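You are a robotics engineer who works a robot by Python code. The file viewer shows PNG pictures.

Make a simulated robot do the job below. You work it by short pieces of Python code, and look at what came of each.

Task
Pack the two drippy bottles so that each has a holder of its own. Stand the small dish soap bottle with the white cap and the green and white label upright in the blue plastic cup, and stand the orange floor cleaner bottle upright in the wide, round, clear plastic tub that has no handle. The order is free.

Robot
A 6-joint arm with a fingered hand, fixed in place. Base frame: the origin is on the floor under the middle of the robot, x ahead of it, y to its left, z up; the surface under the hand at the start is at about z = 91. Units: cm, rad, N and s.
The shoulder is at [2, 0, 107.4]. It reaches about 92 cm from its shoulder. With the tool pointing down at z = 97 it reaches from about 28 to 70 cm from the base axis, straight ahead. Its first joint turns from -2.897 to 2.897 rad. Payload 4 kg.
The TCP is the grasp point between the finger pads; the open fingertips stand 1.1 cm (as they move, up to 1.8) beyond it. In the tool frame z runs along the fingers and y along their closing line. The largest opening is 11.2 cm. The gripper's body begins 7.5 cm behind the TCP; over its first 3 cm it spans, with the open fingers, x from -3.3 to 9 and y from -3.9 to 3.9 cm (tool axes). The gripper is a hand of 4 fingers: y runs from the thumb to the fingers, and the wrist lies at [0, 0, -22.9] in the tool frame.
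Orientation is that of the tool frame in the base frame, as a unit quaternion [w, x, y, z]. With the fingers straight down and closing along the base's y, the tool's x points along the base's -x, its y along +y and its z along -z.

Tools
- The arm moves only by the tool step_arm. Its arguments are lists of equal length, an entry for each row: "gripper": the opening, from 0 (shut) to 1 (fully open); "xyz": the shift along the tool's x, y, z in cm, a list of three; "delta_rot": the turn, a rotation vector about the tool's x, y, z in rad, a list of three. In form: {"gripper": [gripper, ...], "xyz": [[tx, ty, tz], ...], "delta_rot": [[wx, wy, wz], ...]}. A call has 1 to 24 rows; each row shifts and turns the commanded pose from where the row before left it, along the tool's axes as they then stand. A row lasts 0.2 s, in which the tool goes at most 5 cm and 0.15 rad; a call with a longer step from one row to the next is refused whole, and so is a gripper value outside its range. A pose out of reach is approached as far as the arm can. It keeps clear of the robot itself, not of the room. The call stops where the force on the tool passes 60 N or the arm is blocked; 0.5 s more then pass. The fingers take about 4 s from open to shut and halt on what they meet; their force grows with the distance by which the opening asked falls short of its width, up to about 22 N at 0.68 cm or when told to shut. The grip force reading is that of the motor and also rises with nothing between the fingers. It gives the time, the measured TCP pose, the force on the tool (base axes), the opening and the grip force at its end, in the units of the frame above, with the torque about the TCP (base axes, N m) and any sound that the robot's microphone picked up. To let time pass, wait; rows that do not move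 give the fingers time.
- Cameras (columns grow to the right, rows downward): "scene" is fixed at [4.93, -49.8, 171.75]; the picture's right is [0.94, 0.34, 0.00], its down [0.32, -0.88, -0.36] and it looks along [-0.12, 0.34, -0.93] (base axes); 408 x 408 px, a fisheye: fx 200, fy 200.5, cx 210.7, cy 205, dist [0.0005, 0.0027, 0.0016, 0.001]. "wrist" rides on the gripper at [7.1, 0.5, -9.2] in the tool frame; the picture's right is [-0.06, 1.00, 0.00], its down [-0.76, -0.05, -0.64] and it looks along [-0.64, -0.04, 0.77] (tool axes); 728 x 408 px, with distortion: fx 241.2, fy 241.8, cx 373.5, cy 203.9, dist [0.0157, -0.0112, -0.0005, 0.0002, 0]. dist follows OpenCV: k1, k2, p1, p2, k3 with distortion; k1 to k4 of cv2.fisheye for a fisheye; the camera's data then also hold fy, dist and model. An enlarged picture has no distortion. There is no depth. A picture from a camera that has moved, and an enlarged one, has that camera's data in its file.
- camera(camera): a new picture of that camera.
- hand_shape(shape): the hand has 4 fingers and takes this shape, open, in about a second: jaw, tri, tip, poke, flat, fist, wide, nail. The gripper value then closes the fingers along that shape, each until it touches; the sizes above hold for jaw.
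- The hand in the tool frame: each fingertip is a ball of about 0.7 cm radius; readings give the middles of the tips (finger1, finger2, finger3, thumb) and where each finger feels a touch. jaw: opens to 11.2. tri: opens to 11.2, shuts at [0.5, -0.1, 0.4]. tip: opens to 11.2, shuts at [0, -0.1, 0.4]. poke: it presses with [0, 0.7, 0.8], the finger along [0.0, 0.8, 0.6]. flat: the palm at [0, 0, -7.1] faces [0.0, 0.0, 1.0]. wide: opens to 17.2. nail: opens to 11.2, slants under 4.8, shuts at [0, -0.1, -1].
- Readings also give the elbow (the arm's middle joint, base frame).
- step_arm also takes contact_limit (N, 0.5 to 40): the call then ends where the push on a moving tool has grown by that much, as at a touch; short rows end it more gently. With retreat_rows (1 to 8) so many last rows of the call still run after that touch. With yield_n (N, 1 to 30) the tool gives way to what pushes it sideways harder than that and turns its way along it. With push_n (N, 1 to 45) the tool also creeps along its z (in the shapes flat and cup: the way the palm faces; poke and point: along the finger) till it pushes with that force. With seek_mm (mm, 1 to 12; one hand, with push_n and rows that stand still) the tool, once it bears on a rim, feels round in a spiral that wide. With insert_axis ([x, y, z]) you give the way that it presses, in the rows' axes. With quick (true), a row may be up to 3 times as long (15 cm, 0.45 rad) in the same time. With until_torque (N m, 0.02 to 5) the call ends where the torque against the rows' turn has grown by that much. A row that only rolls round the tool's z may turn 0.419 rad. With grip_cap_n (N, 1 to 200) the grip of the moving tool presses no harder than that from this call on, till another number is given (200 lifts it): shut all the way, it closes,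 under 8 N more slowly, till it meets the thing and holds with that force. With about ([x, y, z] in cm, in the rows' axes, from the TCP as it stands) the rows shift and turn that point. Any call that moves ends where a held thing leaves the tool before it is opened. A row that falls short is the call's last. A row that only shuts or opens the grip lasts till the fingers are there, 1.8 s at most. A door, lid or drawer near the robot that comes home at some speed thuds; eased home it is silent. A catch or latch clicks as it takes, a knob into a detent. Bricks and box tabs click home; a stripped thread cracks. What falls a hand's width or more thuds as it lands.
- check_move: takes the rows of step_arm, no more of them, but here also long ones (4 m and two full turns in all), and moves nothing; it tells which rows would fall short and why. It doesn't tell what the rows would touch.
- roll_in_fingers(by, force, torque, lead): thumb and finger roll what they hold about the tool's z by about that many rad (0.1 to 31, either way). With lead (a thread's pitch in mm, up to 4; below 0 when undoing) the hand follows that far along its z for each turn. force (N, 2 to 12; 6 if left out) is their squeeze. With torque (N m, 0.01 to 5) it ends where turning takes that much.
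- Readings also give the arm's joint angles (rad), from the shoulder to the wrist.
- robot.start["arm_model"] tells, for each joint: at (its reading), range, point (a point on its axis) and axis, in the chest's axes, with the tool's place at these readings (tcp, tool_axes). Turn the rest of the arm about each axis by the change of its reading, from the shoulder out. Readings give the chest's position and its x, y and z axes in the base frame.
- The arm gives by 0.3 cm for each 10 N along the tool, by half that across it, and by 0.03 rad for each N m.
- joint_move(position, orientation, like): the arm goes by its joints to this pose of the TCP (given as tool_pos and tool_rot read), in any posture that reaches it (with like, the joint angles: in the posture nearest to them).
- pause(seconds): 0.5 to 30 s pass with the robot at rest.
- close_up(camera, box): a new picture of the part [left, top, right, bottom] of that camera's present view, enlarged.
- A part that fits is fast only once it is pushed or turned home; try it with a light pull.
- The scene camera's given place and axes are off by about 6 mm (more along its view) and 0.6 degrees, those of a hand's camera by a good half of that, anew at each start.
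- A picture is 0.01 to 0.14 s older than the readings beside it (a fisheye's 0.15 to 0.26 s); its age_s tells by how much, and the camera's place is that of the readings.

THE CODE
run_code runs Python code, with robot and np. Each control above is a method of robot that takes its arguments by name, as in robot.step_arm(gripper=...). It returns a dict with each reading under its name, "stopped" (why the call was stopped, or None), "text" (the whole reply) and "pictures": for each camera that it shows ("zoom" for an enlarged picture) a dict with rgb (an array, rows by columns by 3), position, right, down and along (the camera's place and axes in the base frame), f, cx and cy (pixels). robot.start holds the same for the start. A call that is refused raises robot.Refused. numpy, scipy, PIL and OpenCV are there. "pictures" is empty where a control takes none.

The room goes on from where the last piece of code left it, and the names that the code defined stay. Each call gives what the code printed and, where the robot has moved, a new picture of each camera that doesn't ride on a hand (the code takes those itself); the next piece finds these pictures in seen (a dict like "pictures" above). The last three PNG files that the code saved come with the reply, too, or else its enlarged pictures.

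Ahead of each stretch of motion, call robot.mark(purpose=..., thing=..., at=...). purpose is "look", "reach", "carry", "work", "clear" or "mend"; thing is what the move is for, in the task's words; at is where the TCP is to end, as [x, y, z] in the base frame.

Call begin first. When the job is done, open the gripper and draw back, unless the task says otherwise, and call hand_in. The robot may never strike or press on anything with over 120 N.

Request:
begin()

```text
The code runs in /workdir/runs/start0.
clock: 0.0
tool_pos: [30.64, 11.23, 132.52]
tool_rot: [0.0, -0.001, 1.0, 0.0]
contact_force: [0.0, 0.7, 0.1]
wrist_torque: [0.0, -0.01, 0.03]
grip_width: 11.2
finger_force: 0.0
shape: jaw
fingertips: [[1.83, 6.21, 0.53], [0.01, 6.27, 0.43], [-1.93, 6.14, 0.5], [-0.01, -6.37, 0.28]]
joint angles: [-0.372, -0.051, 0.0, 1.449, -0.003, 1.742, -1.196]
elbow: [3.57, 0.66, 146.13]
chest position: [-0.02, -0.05, 107.42]
chest axes: [[1.0, 0.0004, 0.0], [-0.0004, 1.0, 0.0], [0.0, 0.0, 1.0]]
at 0 s; pictures: scene
```

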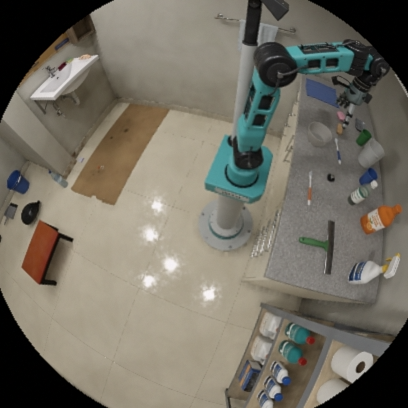

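```python
from PIL import Image
import json
print({k:(v if k!='pictures' else None) for k,v in robot.start.items()})
z=robot.close_up(camera="scene", box=[280,70,408,198]); z1=z['pictures']['zoom']
z=robot.close_up(camera="scene", box=[300,150,408,258]); z2=z['pictures']['zoom']
w=robot.camera(camera="wrist"); w0=w['pictures']['wrist']
for n,p in [('z1',z1),('z2',z2),('w0',w0)]:
    Image.fromarray(p['rgb']).save(n+'.png'); print({k:v for k,v in p.items() if k!='rgb'}, p['rgb'].shape)
```

```text
{'stopped': None, 'text': 'clock: 0.0\ntool_pos: [30.64, 11.23, 132.52]\ntool_rot: [0.0, -0.001, 1.0, 0.0]\ncontact_force: [0.0, 0.7, 0.1]\nwrist_torque: [0.0, -0.01, 0.03]\ngrip_width: 11.2\nfinger_force: 0.0\nshape: jaw\nfingertips: [[1.83, 6.21, 0.53], [0.01, 6.27, 0.43], [-1.93, 6.14, 0.5], [-0.01, -6.37, 0.28]]\njoint angles: [-0.372, -0.051, 0.0, 1.449, -0.003, 1.742, -1.196]\nelbow: [3.57, 0.66, 146.13]\nchest position: [-0.02, -0.05, 107.42]\nchest axes: [[1.0, 0.0004, 0.0], [-0.0004, 1.0, 0.0], [0.0, 0.0, 1.0]]', 'clock': 0.0, 'tool_pos': [30.64, 11.23, 132.52], 'tool_rot': [0.0, -0.001, 1.0, 0.0], 'contact_force': [0.0, 0.7, 0.1], 'wrist_torque': [0.0, -0.01, 0.03], 'grip_width': 11.2, 'finger_force': 0.0, 'shape': 'jaw', 'fingertips': [[1.83, 6.21, 0.53], [0.01, 6.27, 0.43], [-1.93, 6.14, 0.5], [-0.01, -6.37, 0.28]], 'joint angles': [-0.372, -0.051, 0.0, 1.449, -0.003, 1.742, -1.196], 'elbow': [3.57, 0.66, 146.13], 'chest position': [-0.02, -0.05, 107.42], 'chest axes': [[1.0, 0.0004, 0.0], [-0.0004, 1.0, 0.0], [0.0, 0.0, 1.0]], 'pictures': None, 'arm_model': {'at': [-0.37106, -0.05079, 0.0, 1.4495, -0.00419, 1.74254, -1.1959], 'range': [[-2.86234, 2.86234], [-1.46608, 2.05949], [0.0, 0.0], [0.03491, 2.56563], [-1.46608, 1.46608], [-2.00713, 2.00713], [-3.00197, 3.00197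]], 'point': [[2.0, 0.0, -16.47], [2.0, 0.0, 0.0], [1.45, -0.21, 11.64], [3.63, 0.64, 38.99], [23.6, 8.4, 46.49], [30.71, 11.2, 47.82], [30.72, 11.2, 40.82]], 'axis': [[0.0, 0.0, -1.0], [-0.3625, 0.932, 0.0], [0.0, 0.0, 0.0], [-0.3625, 0.932, 0.0], [0.1596, 0.0621, -0.9852], [-0.3664, 0.9305, -0.0007], [0.0007, -0.0005, -1.0]], 'slides': [False, False, False, False, False, False, False], 'tcp': [30.73, 11.19, 24.95], 'tool_axes': [[-1.0, -0.0003, -0.0007], [-0.0003, 1.0, -0.0005], [0.0007, -0.0005, -1.0]]}}
{'position': array([  4.93, -49.8 , 171.75]), 'right': array([0.9398, 0.3419, 0.    ]), 'down': array([ 0.3185, -0.8756, -0.363 ]), 'along': array([-0.1241,  0.3412, -0.9318]), 'f': 193.5, 'cx': -7.2, 'cy': 414.8, 'age_s': 0.195} (408, 408, 3)
{'position': array([  4.93, -49.8 , 171.75]), 'right': array([0.9398, 0.3419, 0.    ]), 'down': array([ 0.3185, -0.8756, -0.363 ]), 'along': array([-0.1241,  0.3412, -0.9318]), 'f': 377.3, 'cx': -180.8, 'cy': 207.0, 'age_s': 0.195} (408, 408, 3)
{'position': array([ 23.49,  11.7 , 141.64]), 'right': array([0.0627, 0.998 , 0.0012]), 'down': array([ 0.7648, -0.0489,  0.6424]), 'along': array([ 0.6412, -0.0394, -0.7663]), 'f': 241.2, 'cx': 373.5, 'cy': 203.9, 'fy': 241.8, 'dist': array([ 0.0157, -0.0112, -0.0005,  0.0002,  0.    ]), 'model': 'radial', 'age_s': 0.02} (408, 728, 3)
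at 0 s; pictures: z1.png, z2.png, w0.png
```

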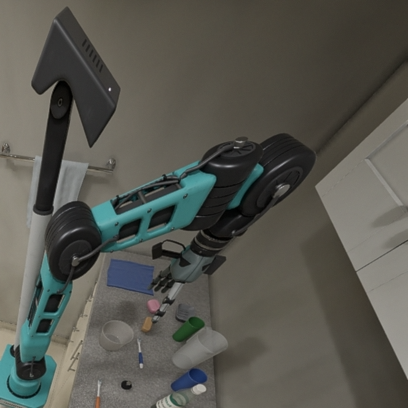

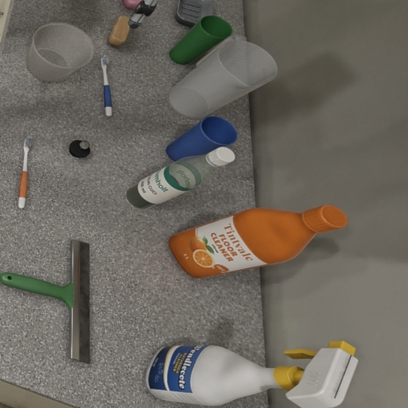

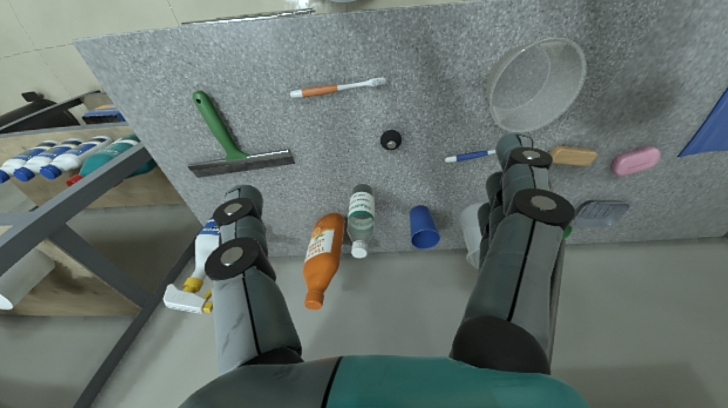

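```python
import cv2
def zoom(cam, box, name, scale=2):
    z=robot.close_up(camera=cam, box=box)['pictures']['zoom']
    im=Image.fromarray(z['rgb']); im=im.resize((im.width*scale, im.height*scale), Image.LANCZOS); im.save(name+'.png')
    z['scale']=scale
    print(name,{k:v for k,v in z.items() if k!='rgb'}, z['rgb'].shape)
    return z
wa=zoom('wrist',[280,170,460,320],'wa')
wb=zoom('wrist',[470,25,600,150],'wb')
sa=zoom('scene',[335,130,408,245],'sa')
```

```text
wa {'position': array([ 23.49,  11.7 , 141.64]), 'right': array([0.0627, 0.998 , 0.0012]), 'down': array([ 0.7648, -0.0489,  0.6424]), 'along': array([ 0.6412, -0.0394, -0.7663]), 'f': 660.0, 'cx': 373.5, 'cy': 92.5, 'age_s': 0.02, 'scale': 2} (409, 728, 3)
wb {'position': array([ 23.49,  11.7 , 141.64]), 'right': array([0.0627, 0.998 , 0.0012]), 'down': array([ 0.7648, -0.0489,  0.6424]), 'along': array([ 0.6412, -0.0394, -0.7663]), 'f': 789.5, 'cx': -163.2, 'cy': 583.2, 'age_s': 0.02, 'scale': 2} (409, 728, 3)
sa {'position': array([  4.93, -49.8 , 171.75]), 'right': array([0.9398, 0.3419, 0.    ]), 'down': array([ 0.3185, -0.8756, -0.363 ]), 'along': array([-0.1241,  0.3412, -0.9318]), 'f': 441.7, 'cx': -312.5, 'cy': 271.2, 'age_s': 0.195, 'scale': 2} (408, 408, 3)
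at 0 s; pictures: wa.png, wb.png, sa.png
```

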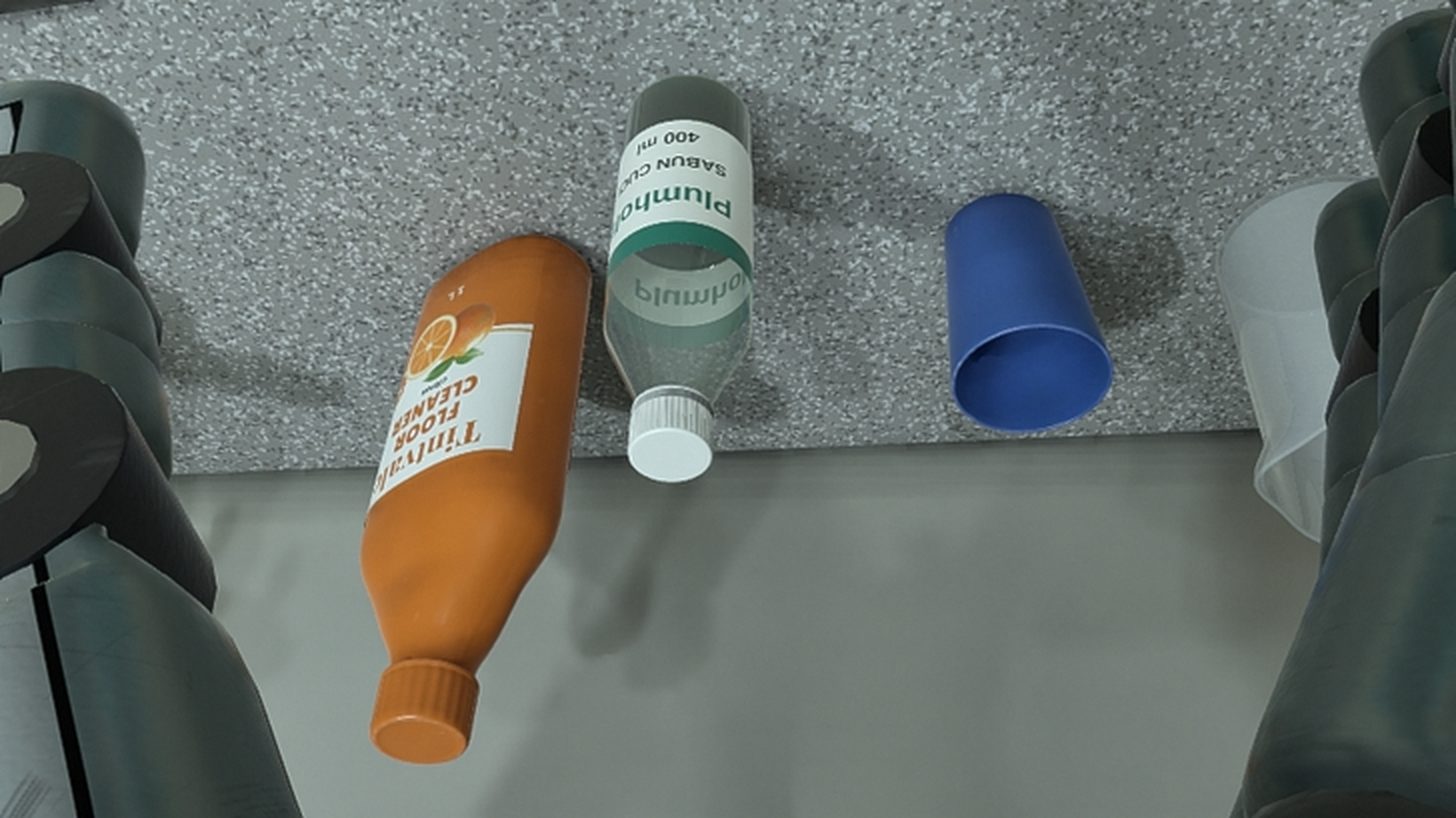

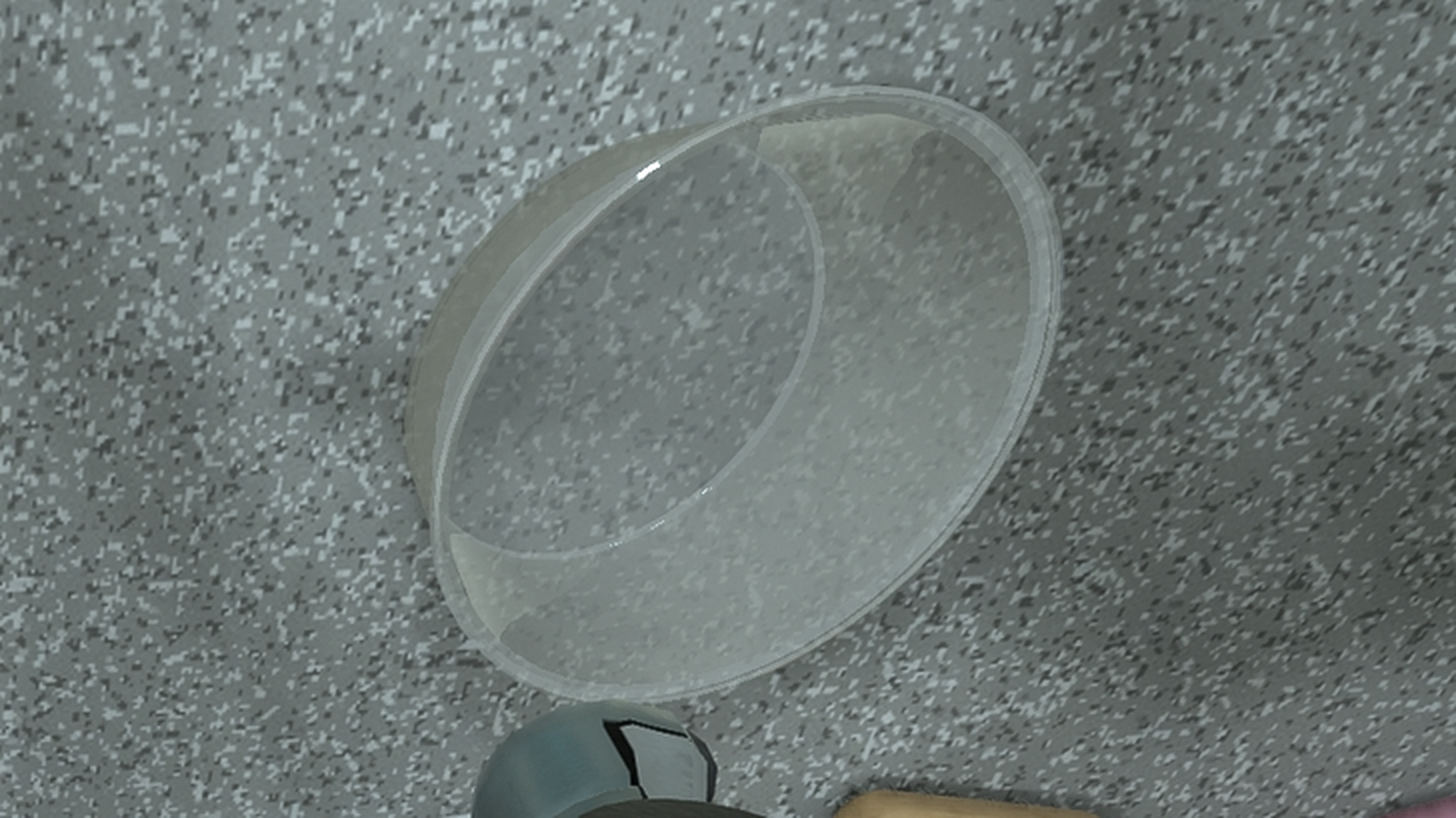

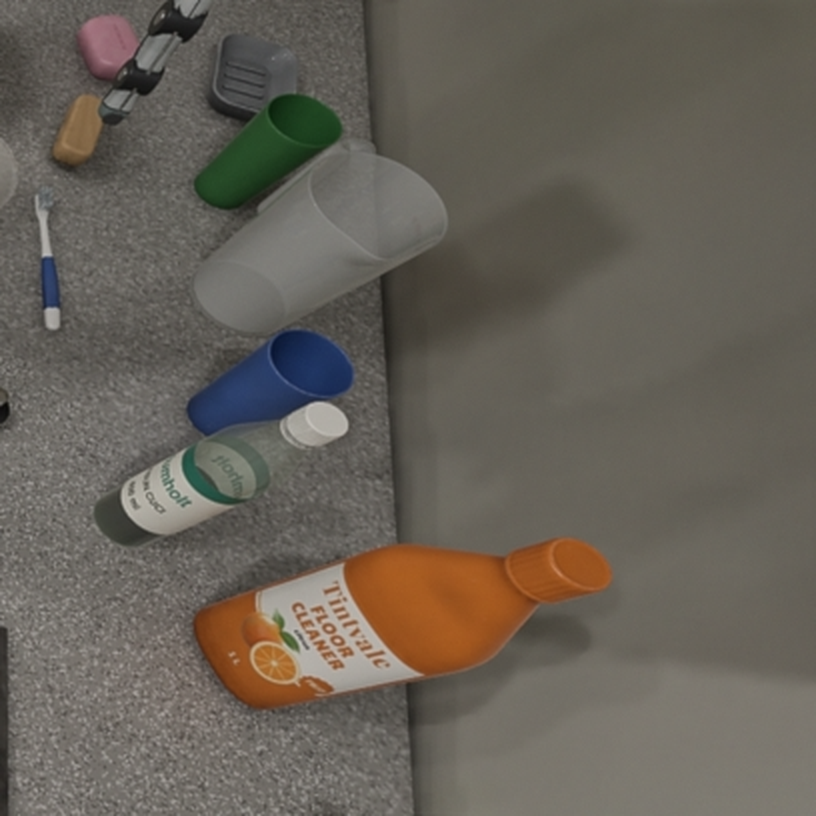

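```python
def ray(p,u,v):
    s=p.get('scale',1)
    u=(u+0.5)/s-0.5; v=(v+0.5)/s-0.5
    if 'dist' in p:
        K=np.array([[p['f'],0,p['cx']],[0,p['fy'],p['cy']],[0,0,1]])
        if p['model']=='radial': x,y=cv2.undistortPoints(np.array([[[u,v]]],float),K,np.array(p['dist']))[0,0]
        else: x,y=cv2.fisheye.undistortPoints(np.array([[[u,v]]],float),K,np.array(p['dist']))[0,0]
    else:
        x=(u-p['cx'])/p['f']; y=(v-p['cy'])/p['f']
    d=np.array(p['right'])*x+np.array(p['down'])*y+np.array(p['along'])
    return np.array(p['position'],float), d/np.linalg.norm(d)
def onz(p,u,v,z):
    o,d=ray(p,u,v); return o+d*(z-o[2])/d[2]
def tri(*obs):
    A=np.zeros((3,3)); b=np.zeros(3); rs=[ray(*o) for o in obs]
    for o,d in rs:
        M=np.eye(3)-np.outer(d,d); A+=M; b+=M@o
    X=np.linalg.solve(A,b)
    return X.round(2),[round(float(np.linalg.norm(np.cross(X-o,d))),2) for o,d in rs]
def proj(p,X):
    X=np.atleast_2d(X)-np.array(p['position']); s=p.get('scale',1)
    c=np.stack([X@np.array(p['right']),X@np.array(p['down']),X@np.array(p['along'])],1)
    if 'dist' in p:
        K=np.array([[p['f'],0,p['cx']],[0,p['fy'],p['cy']],[0,0,1]])
        if p['model']=='radial': uv=cv2.projectPoints(c,np.zeros(3),np.zeros(3),K,np.array(p['dist']))[0][:,0]
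        else: uv=cv2.fisheye.projectPoints(c[None],np.zeros(3),np.zeros(3),K,np.array(p['dist']))[0][0]
    else: uv=np.stack([c[:,0]/c[:,2]*p['f']+p['cx'],c[:,1]/c[:,2]*p['f']+p['cy']],1)
    return (uv+0.5)*s-0.5
print('soapcap',tri((wa,670,455),(sa,325,421)))
print('orangecap',tri((wa,419,738),(sa,580,565)))
print('cuprim',tri((wa,1032,378),(sa,311,364)))
sb=zoom('scene',[298,112,342,156],'sb')
sc=zoom('scene',[342,162,388,208],'sc')
sd=zoom('scene',[355,192,405,242],'sd')
```

```text
soapcap (array([ 61.96,   6.58, 111.41]), [0.44, 0.44])
orangecap (array([ 72.64,  -4.1 , 116.39]), [0.56, 0.56])
cuprim (array([ 70.46,  22.05, 101.19]), [0.58, 0.58])
sb {'position': array([  4.93, -49.8 , 171.75]), 'right': array([0.9398, 0.3419, 0.    ]), 'down': array([ 0.3185, -0.8756, -0.363 ]), 'along': array([-0.1241,  0.3412, -0.9318]), 'f': 1110.1, 'cx': -529.4, 'cy': 683.1, 'age_s': 0.195, 'scale': 2} (408, 408, 3)
sc {'position': array([  4.93, -49.8 , 171.75]), 'right': array([0.9398, 0.3419, 0.    ]), 'down': array([ 0.3185, -0.8756, -0.363 ]), 'along': array([-0.1241,  0.3412, -0.9318]), 'f': 853.5, 'cx': -656.9, 'cy': 323.7, 'age_s': 0.195, 'scale': 2} (408, 408, 3)
sd {'position': array([  4.93, -49.8 , 171.75]), 'right': array([0.9398, 0.3419, 0.    ]), 'down': array([ 0.3185, -0.8756, -0.363 ]), 'along': array([-0.1241,  0.3412, -0.9318]), 'f': 683.6, 'cx': -601.1, 'cy': 141.1, 'age_s': 0.195, 'scale': 2} (408, 408, 3)
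at 0 s; pictures: sb.png, sc.png, sd.png
```

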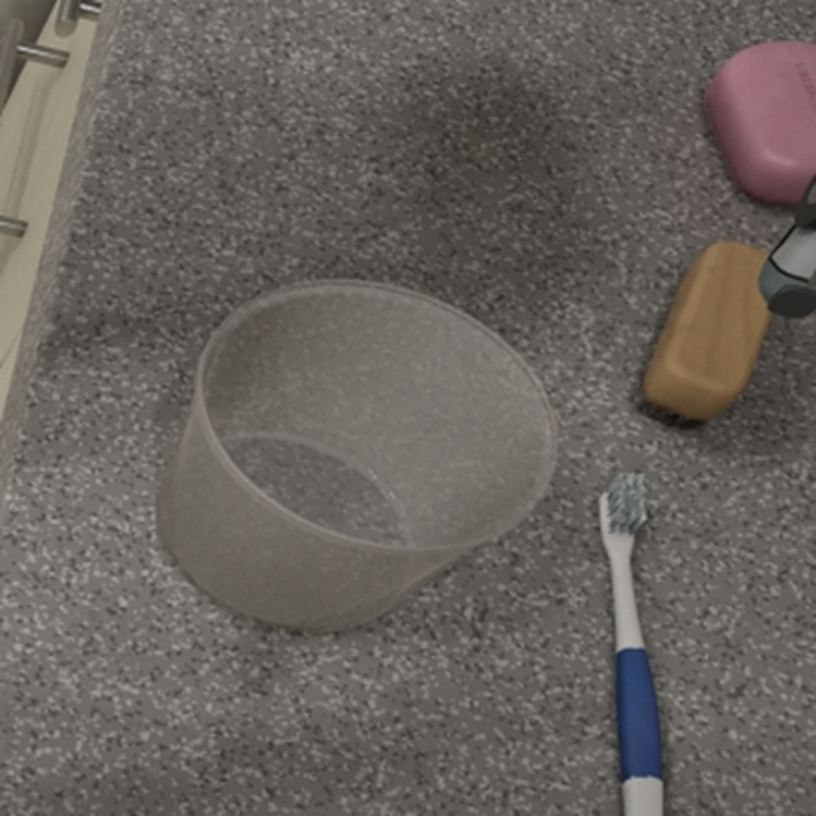

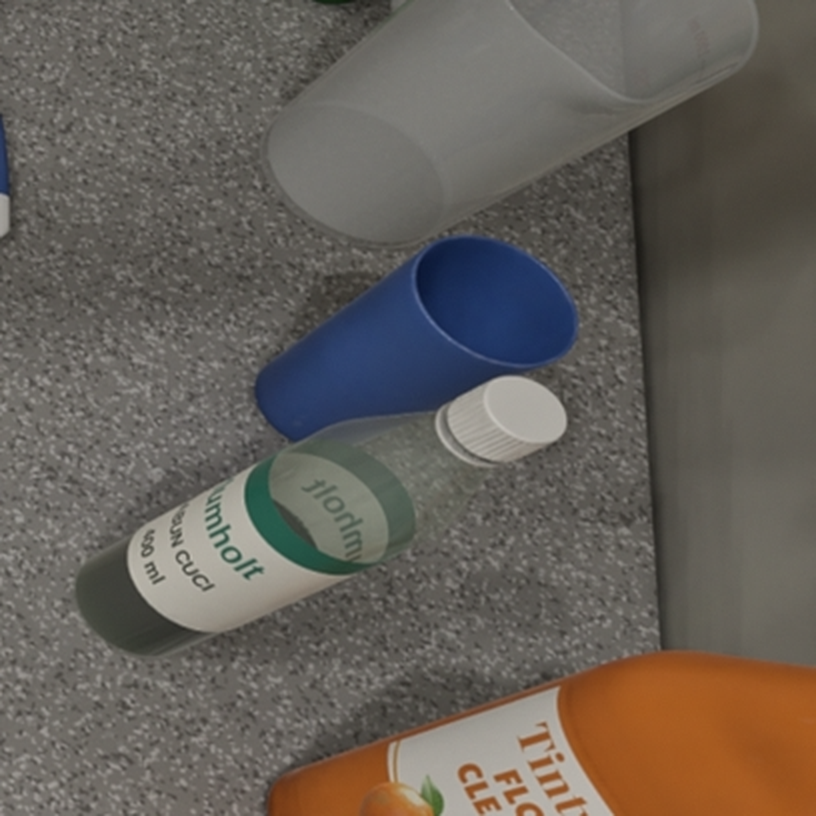

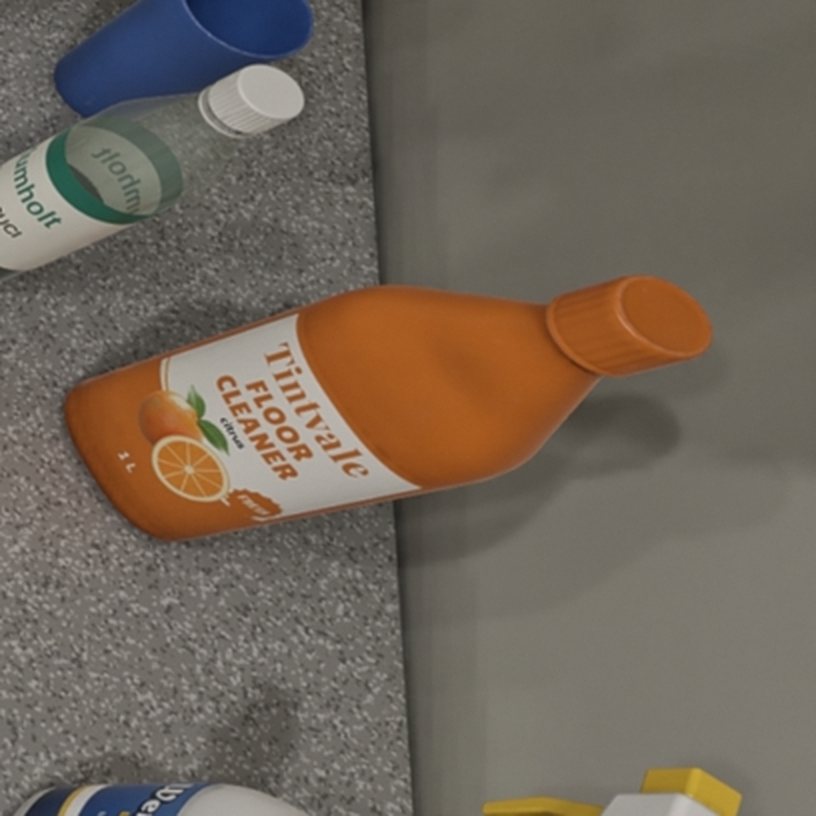

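```python
s0=robot.camera(camera='scene')['pictures']['scene']
Image.fromarray(s0['rgb']).resize((1224,1224),Image.LANCZOS).save('s0.png'); s0['scale']=3
print({k:v for k,v in s0.items() if k!='rgb'})
se=zoom('scene',[300,20,408,230],'se')
wc=zoom('wrist',[140,130,660,408],'wc')
for uv in [(200,475),(700,452),(1240,430)]: print(onz(wa,*uv,91))
for uv in [(362,0),(385,290),(414,810)]: print(onz(sa,*uv,91))
```

```text
{'position': array([  4.93, -49.8 , 171.75]), 'right': array([0.9398, 0.3419, 0.    ]), 'down': array([ 0.3185, -0.8756, -0.363 ]), 'along': array([-0.1241,  0.3412, -0.9318]), 'f': 200.0, 'cx': 210.7, 'cy': 205.0, 'fy': 200.5, 'dist': array([0.0005, 0.0027, 0.0016, 0.001 ]), 'model': 'fisheye', 'age_s': 0.195, 'scale': 3}
se {'position': array([  4.93, -49.8 , 171.75]), 'right': array([0.9398, 0.3419, 0.    ]), 'down': array([ 0.3185, -0.8756, -0.363 ]), 'along': array([-0.1241,  0.3412, -0.9318]), 'f': 174.8, 'cx': 33.1, 'cy': 374.5, 'age_s': 0.195, 'scale': 2} (408, 408, 3)
wc {'position': array([ 23.49,  11.7 , 141.64]), 'right': array([0.0627, 0.998 , 0.0012]), 'down': array([ 0.7648, -0.0489,  0.6424]), 'along': array([ 0.6412, -0.0394, -0.7663]), 'f': 332.9, 'cx': 324.3, 'cy': 111.4, 'age_s': 0.02, 'scale': 2} (409, 728, 3)
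[ 86.83398371 -25.84610215  91.        ]
[86.59465261  4.92419391 91.        ]
[86.60819949 37.05688023 91.        ]
[88.06474931 93.88886515 91.        ]
[88.68322555 46.03828224 91.        ]
[ 88.42818284 -12.71150627  91.        ]
at 0 s; pictures: s0.png, se.png, wc.png
```

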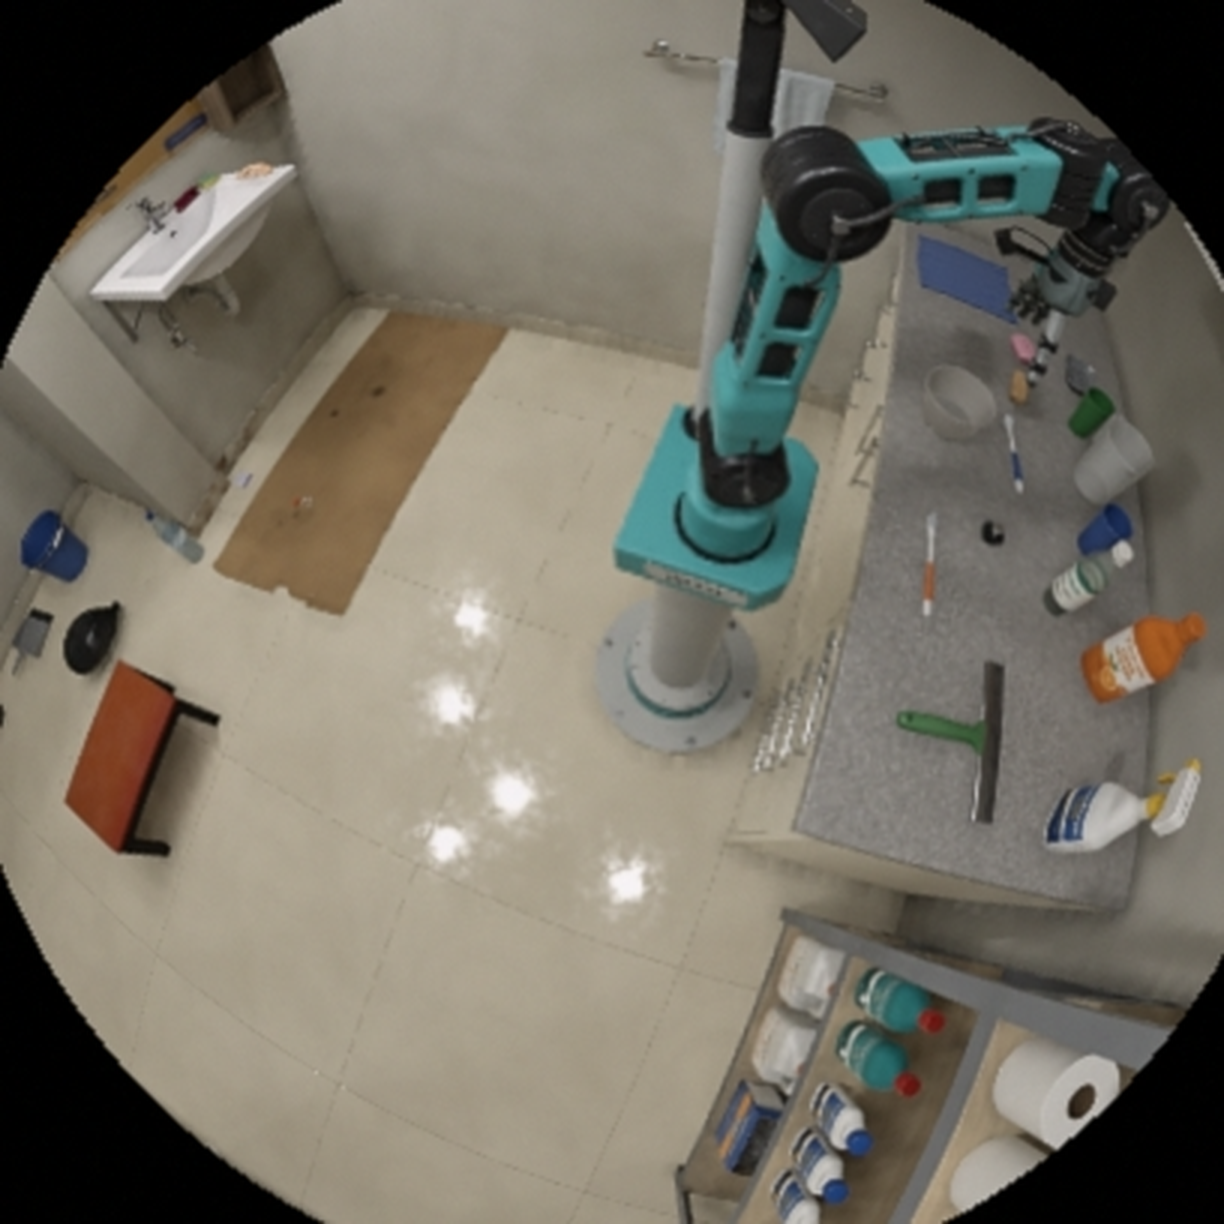

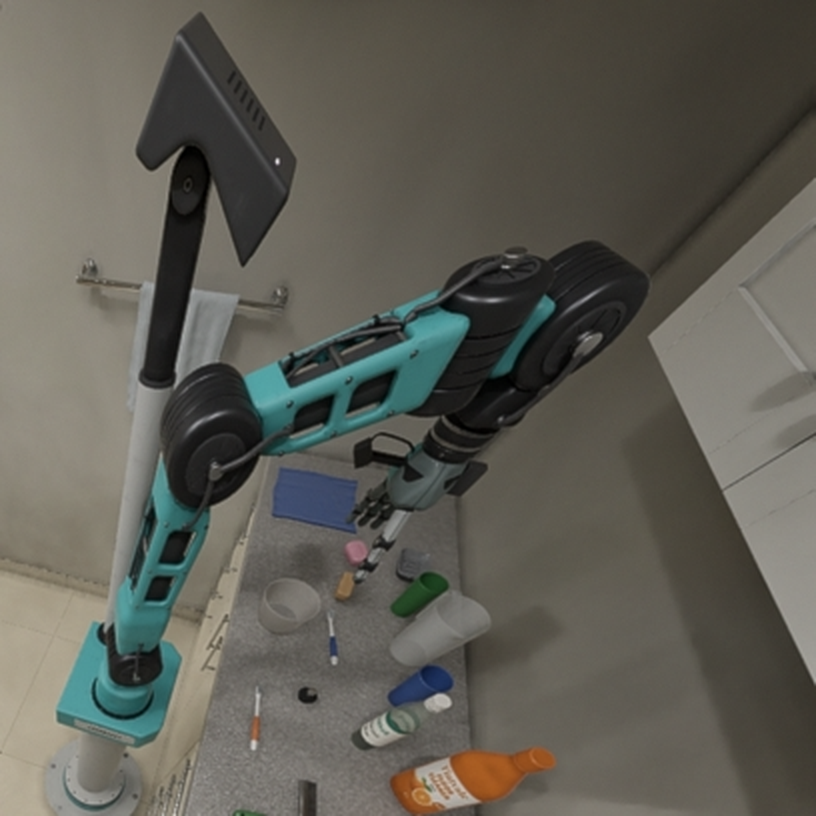

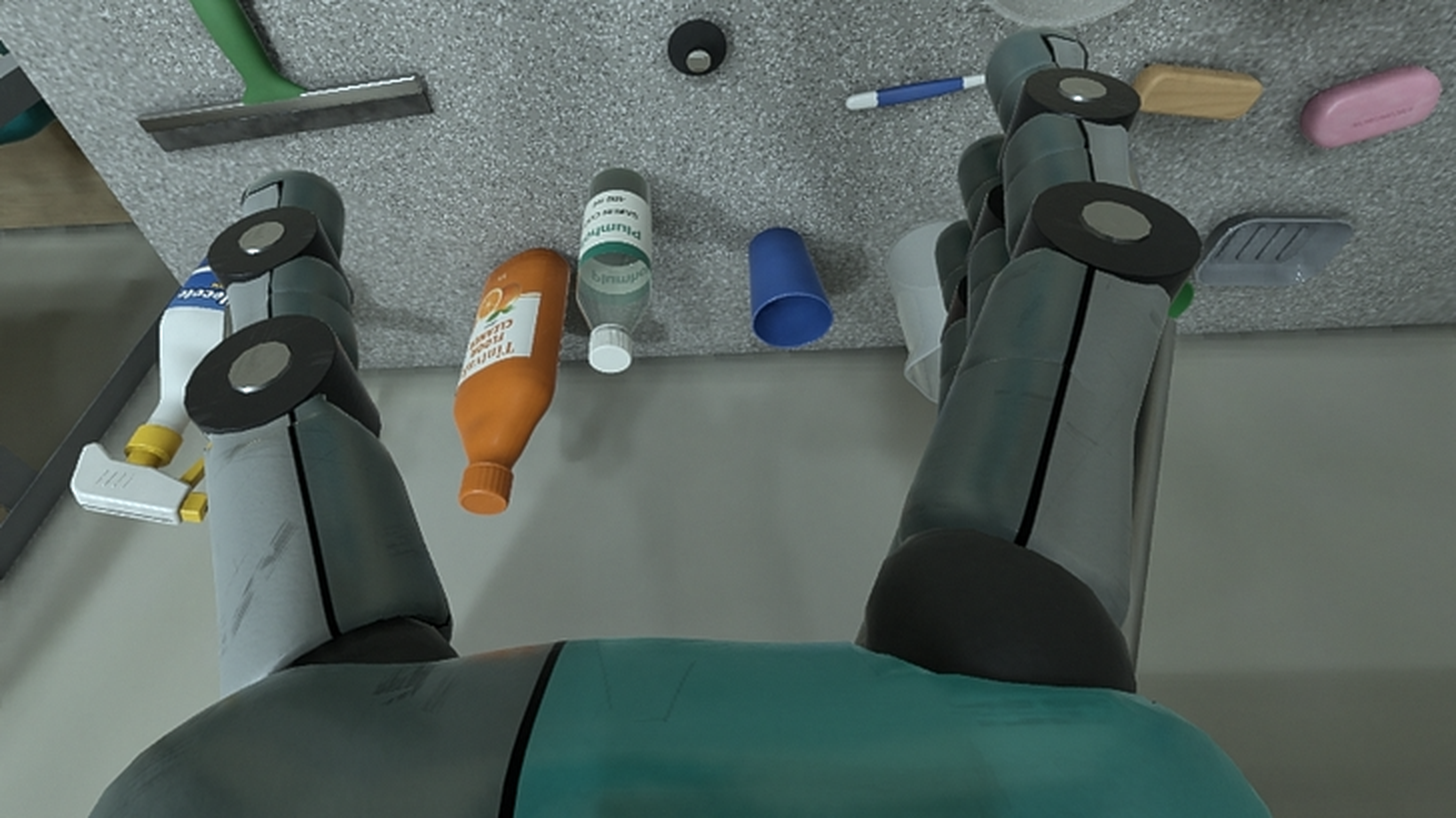

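```python
def onx(p,u,v,x):
    o,d=ray(p,u,v); return o+d*(x-o[0])/d[0]
for x in (52,57,62,67,72):
    print(x,[onx(se,*uv,x).round(1) for uv in [(650,337),(724,492),(815,680)]])
from scipy.optimize import least_squares
def fitc(P):
    P=np.array(P)[:,:2]; A=np.c_[2*P,np.ones(len(P))]; s=np.linalg.lstsq(A,(P**2).sum(1),rcond=None)[0]
    r=np.sqrt(s[2]+s[0]**2+s[1]**2); return s[:2].round(2),round(r,2),round(np.std(np.linalg.norm(P-s[:2],axis=1)),3)
tub_w=[(880,87),(980,115),(1040,180),(1061,270),(1045,370),(990,490),(900,590),(780,665),(620,700),(520,680),(455,615),(432,520),(460,395),(540,270),(650,168),(760,110)]
tub_s=[(330,281),(420,295),(500,343),(548,400),(558,450),(535,510),(470,546),(400,552),(300,525),(225,465),(197,390),(215,330),(265,292)]
for z in (97,98,99,100,101,102):
    print('tub',z,fitc([onz(wb,*uv,z) for uv in tub_w]),fitc([onz(sb,*uv,z) for uv in tub_s]))
tubb_w=[(760,155),(805,200),(822,270),(805,355),(760,435),(705,492),(615,543),(530,557),(470,540)]
print('tub bottom in',fitc([onz(wb,*uv,91.3) for uv in tubb_w]))
tubb2=[(690,128),(600,158),(520,207),(455,275),(415,360),(405,430),(420,500)]
print('tub bottom out',fitc([onz(wb,*uv,91.) for uv in tubb2]))
cup_w=[(1040,324),(1085,333),(1113,368),(1095,408),(1030,432),(975,420),(952,388),(975,345)]
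cup_s=[(470,236),(530,256),(570,295),(578,325),(560,358),(515,368),(460,345),(422,305),(414,270),(435,243)]
for z in (100,101,102,103):
    print('cup',z,fitc([onz(wa,*uv,z) for uv in cup_w]),fitc([onz(sc,*uv,z) for uv in cup_s]))
print('cup base',fitc([onz(wa,*uv,91) for uv in [(947,232),(957,212),(975,199),(1000,194),(1025,197),(1047,210)]]))
print('soap base',fitc([onz(wa,*uv,91.3) for uv in [(630,112),(640,93),(660,80),(688,75),(715,80),(738,95),(749,115)]]))
print('plug',tri((wc,698,61),(se,314,692)),'brush end',tri((wc,850,103),(sa,53,325)))
```

```text
52 [array([ 52. ,  35.9, 149.6]), array([ 52. ,   4.6, 149.5]), array([ 52. , -17.6, 149.6])]
57 [array([ 57. ,  45. , 147.2]), array([ 57. ,  10.4, 147.2]), array([ 57. , -14.2, 147.2])]
62 [array([ 62. ,  54.1, 144.8]), array([ 62. ,  16.2, 144.8]), array([ 62. , -10.8, 144.9])]
67 [array([ 67. ,  63.2, 142.5]), array([ 67. ,  22. , 142.5]), array([ 67. ,  -7.4, 142.5])]
72 [array([ 72. ,  72.3, 140.1]), array([ 72. ,  27.8, 140.1]), array([ 72. ,  -3.9, 140.1])]
tub 97 (array([37.24, 39.11]), np.float64(7.6), np.float64(0.069)) (array([38.27, 40.58]), np.float64(7.64), np.float64(0.049))
tub 98 (array([36.93, 38.5 ]), np.float64(7.43), np.float64(0.068)) (array([37.82, 39.37]), np.float64(7.54), np.float64(0.048))
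tub 99 (array([36.62, 37.89]), np.float64(7.26), np.float64(0.066)) (array([37.38, 38.16]), np.float64(7.43), np.float64(0.048))
tub 100 (array([36.31, 37.27]), np.float64(7.09), np.float64(0.065)) (array([36.93, 36.95]), np.float64(7.33), np.float64(0.047))
tub 101 (array([36.01, 36.66]), np.float64(6.92), np.float64(0.063)) (array([36.48, 35.74]), np.float64(7.23), np.float64(0.046))
tub 102 (array([35.7 , 36.04]), np.float64(6.75), np.float64(0.062)) (array([36.04, 34.53]), np.float64(7.13), np.float64(0.046))
tub bottom in (array([36.82, 38.3 ]), np.float64(5.59), np.float64(0.017))
tub bottom out (array([37.06, 38.59]), np.float64(5.9), np.float64(0.058))
cup 100 (array([71.1 , 22.17]), np.float64(3.77), np.float64(0.037)) (array([72.43, 23.94]), np.float64(3.75), np.float64(0.039))
cup 101 (array([69.96, 21.92]), np.float64(3.68), np.float64(0.037)) (array([71.49, 22.91]), np.float64(3.7), np.float64(0.038))
cup 102 (array([68.82, 21.67]), np.float64(3.59), np.float64(0.036)) (array([70.55, 21.88]), np.float64(3.65), np.float64(0.038))
cup 103 (array([67.67, 21.42]), np.float64(3.5), np.float64(0.035)) (array([69.61, 20.86]), np.float64(3.59), np.float64(0.037))
cup base (array([69.91, 21.85]), np.float64(2.72), np.float64(0.041))
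soap base (array([61.64,  6.57]), np.float64(2.92), np.float64(0.013))
plug (array([47.27, 13.99, 95.05]), [0.53, 0.53]) brush end (array([52.9 , 26.72, 92.87]), [0.47, 0.47])
at 0 s; pictures: none, as the robot has not moved
```

```python
wd=zoom('wrist',[335,180,450,262],'wd')
we=zoom('wrist',[290,205,360,315],'we')
sf=zoom('scene',[354,163,382,191],'sf')
```

```text
wd {'position': array([ 23.49,  11.7 , 141.64]), 'right': array([0.0627, 0.998 , 0.0012]), 'down': array([ 0.7648, -0.0489,  0.6424]), 'along': array([ 0.6412, -0.0394, -0.7663]), 'f': 1206.8, 'cx': 269.3, 'cy': 119.0, 'age_s': 0.02, 'scale': 2} (409, 728, 3)
we {'position': array([ 23.49,  11.7 , 141.64]), 'right': array([0.0627, 0.998 , 0.0012]), 'down': array([ 0.7648, -0.0489,  0.6424]), 'along': array([ 0.6412, -0.0394, -0.7663]), 'f': 899.6, 'cx': 544.5, 'cy': -4.0, 'age_s': 0.02, 'scale': 2} (409, 728, 3)
sf {'position': array([  4.93, -49.8 , 171.75]), 'right': array([0.9398, 0.3419, 0.    ]), 'down': array([ 0.3185, -0.8756, -0.363 ]), 'along': array([-0.1241,  0.3412, -0.9318]), 'f': 1355.4, 'cx': -1181.3, 'cy': 455.6, 'age_s': 0.195, 'scale': 2} (408, 408, 3)
at 0 s; pictures: wd.png, we.png, sf.png
```

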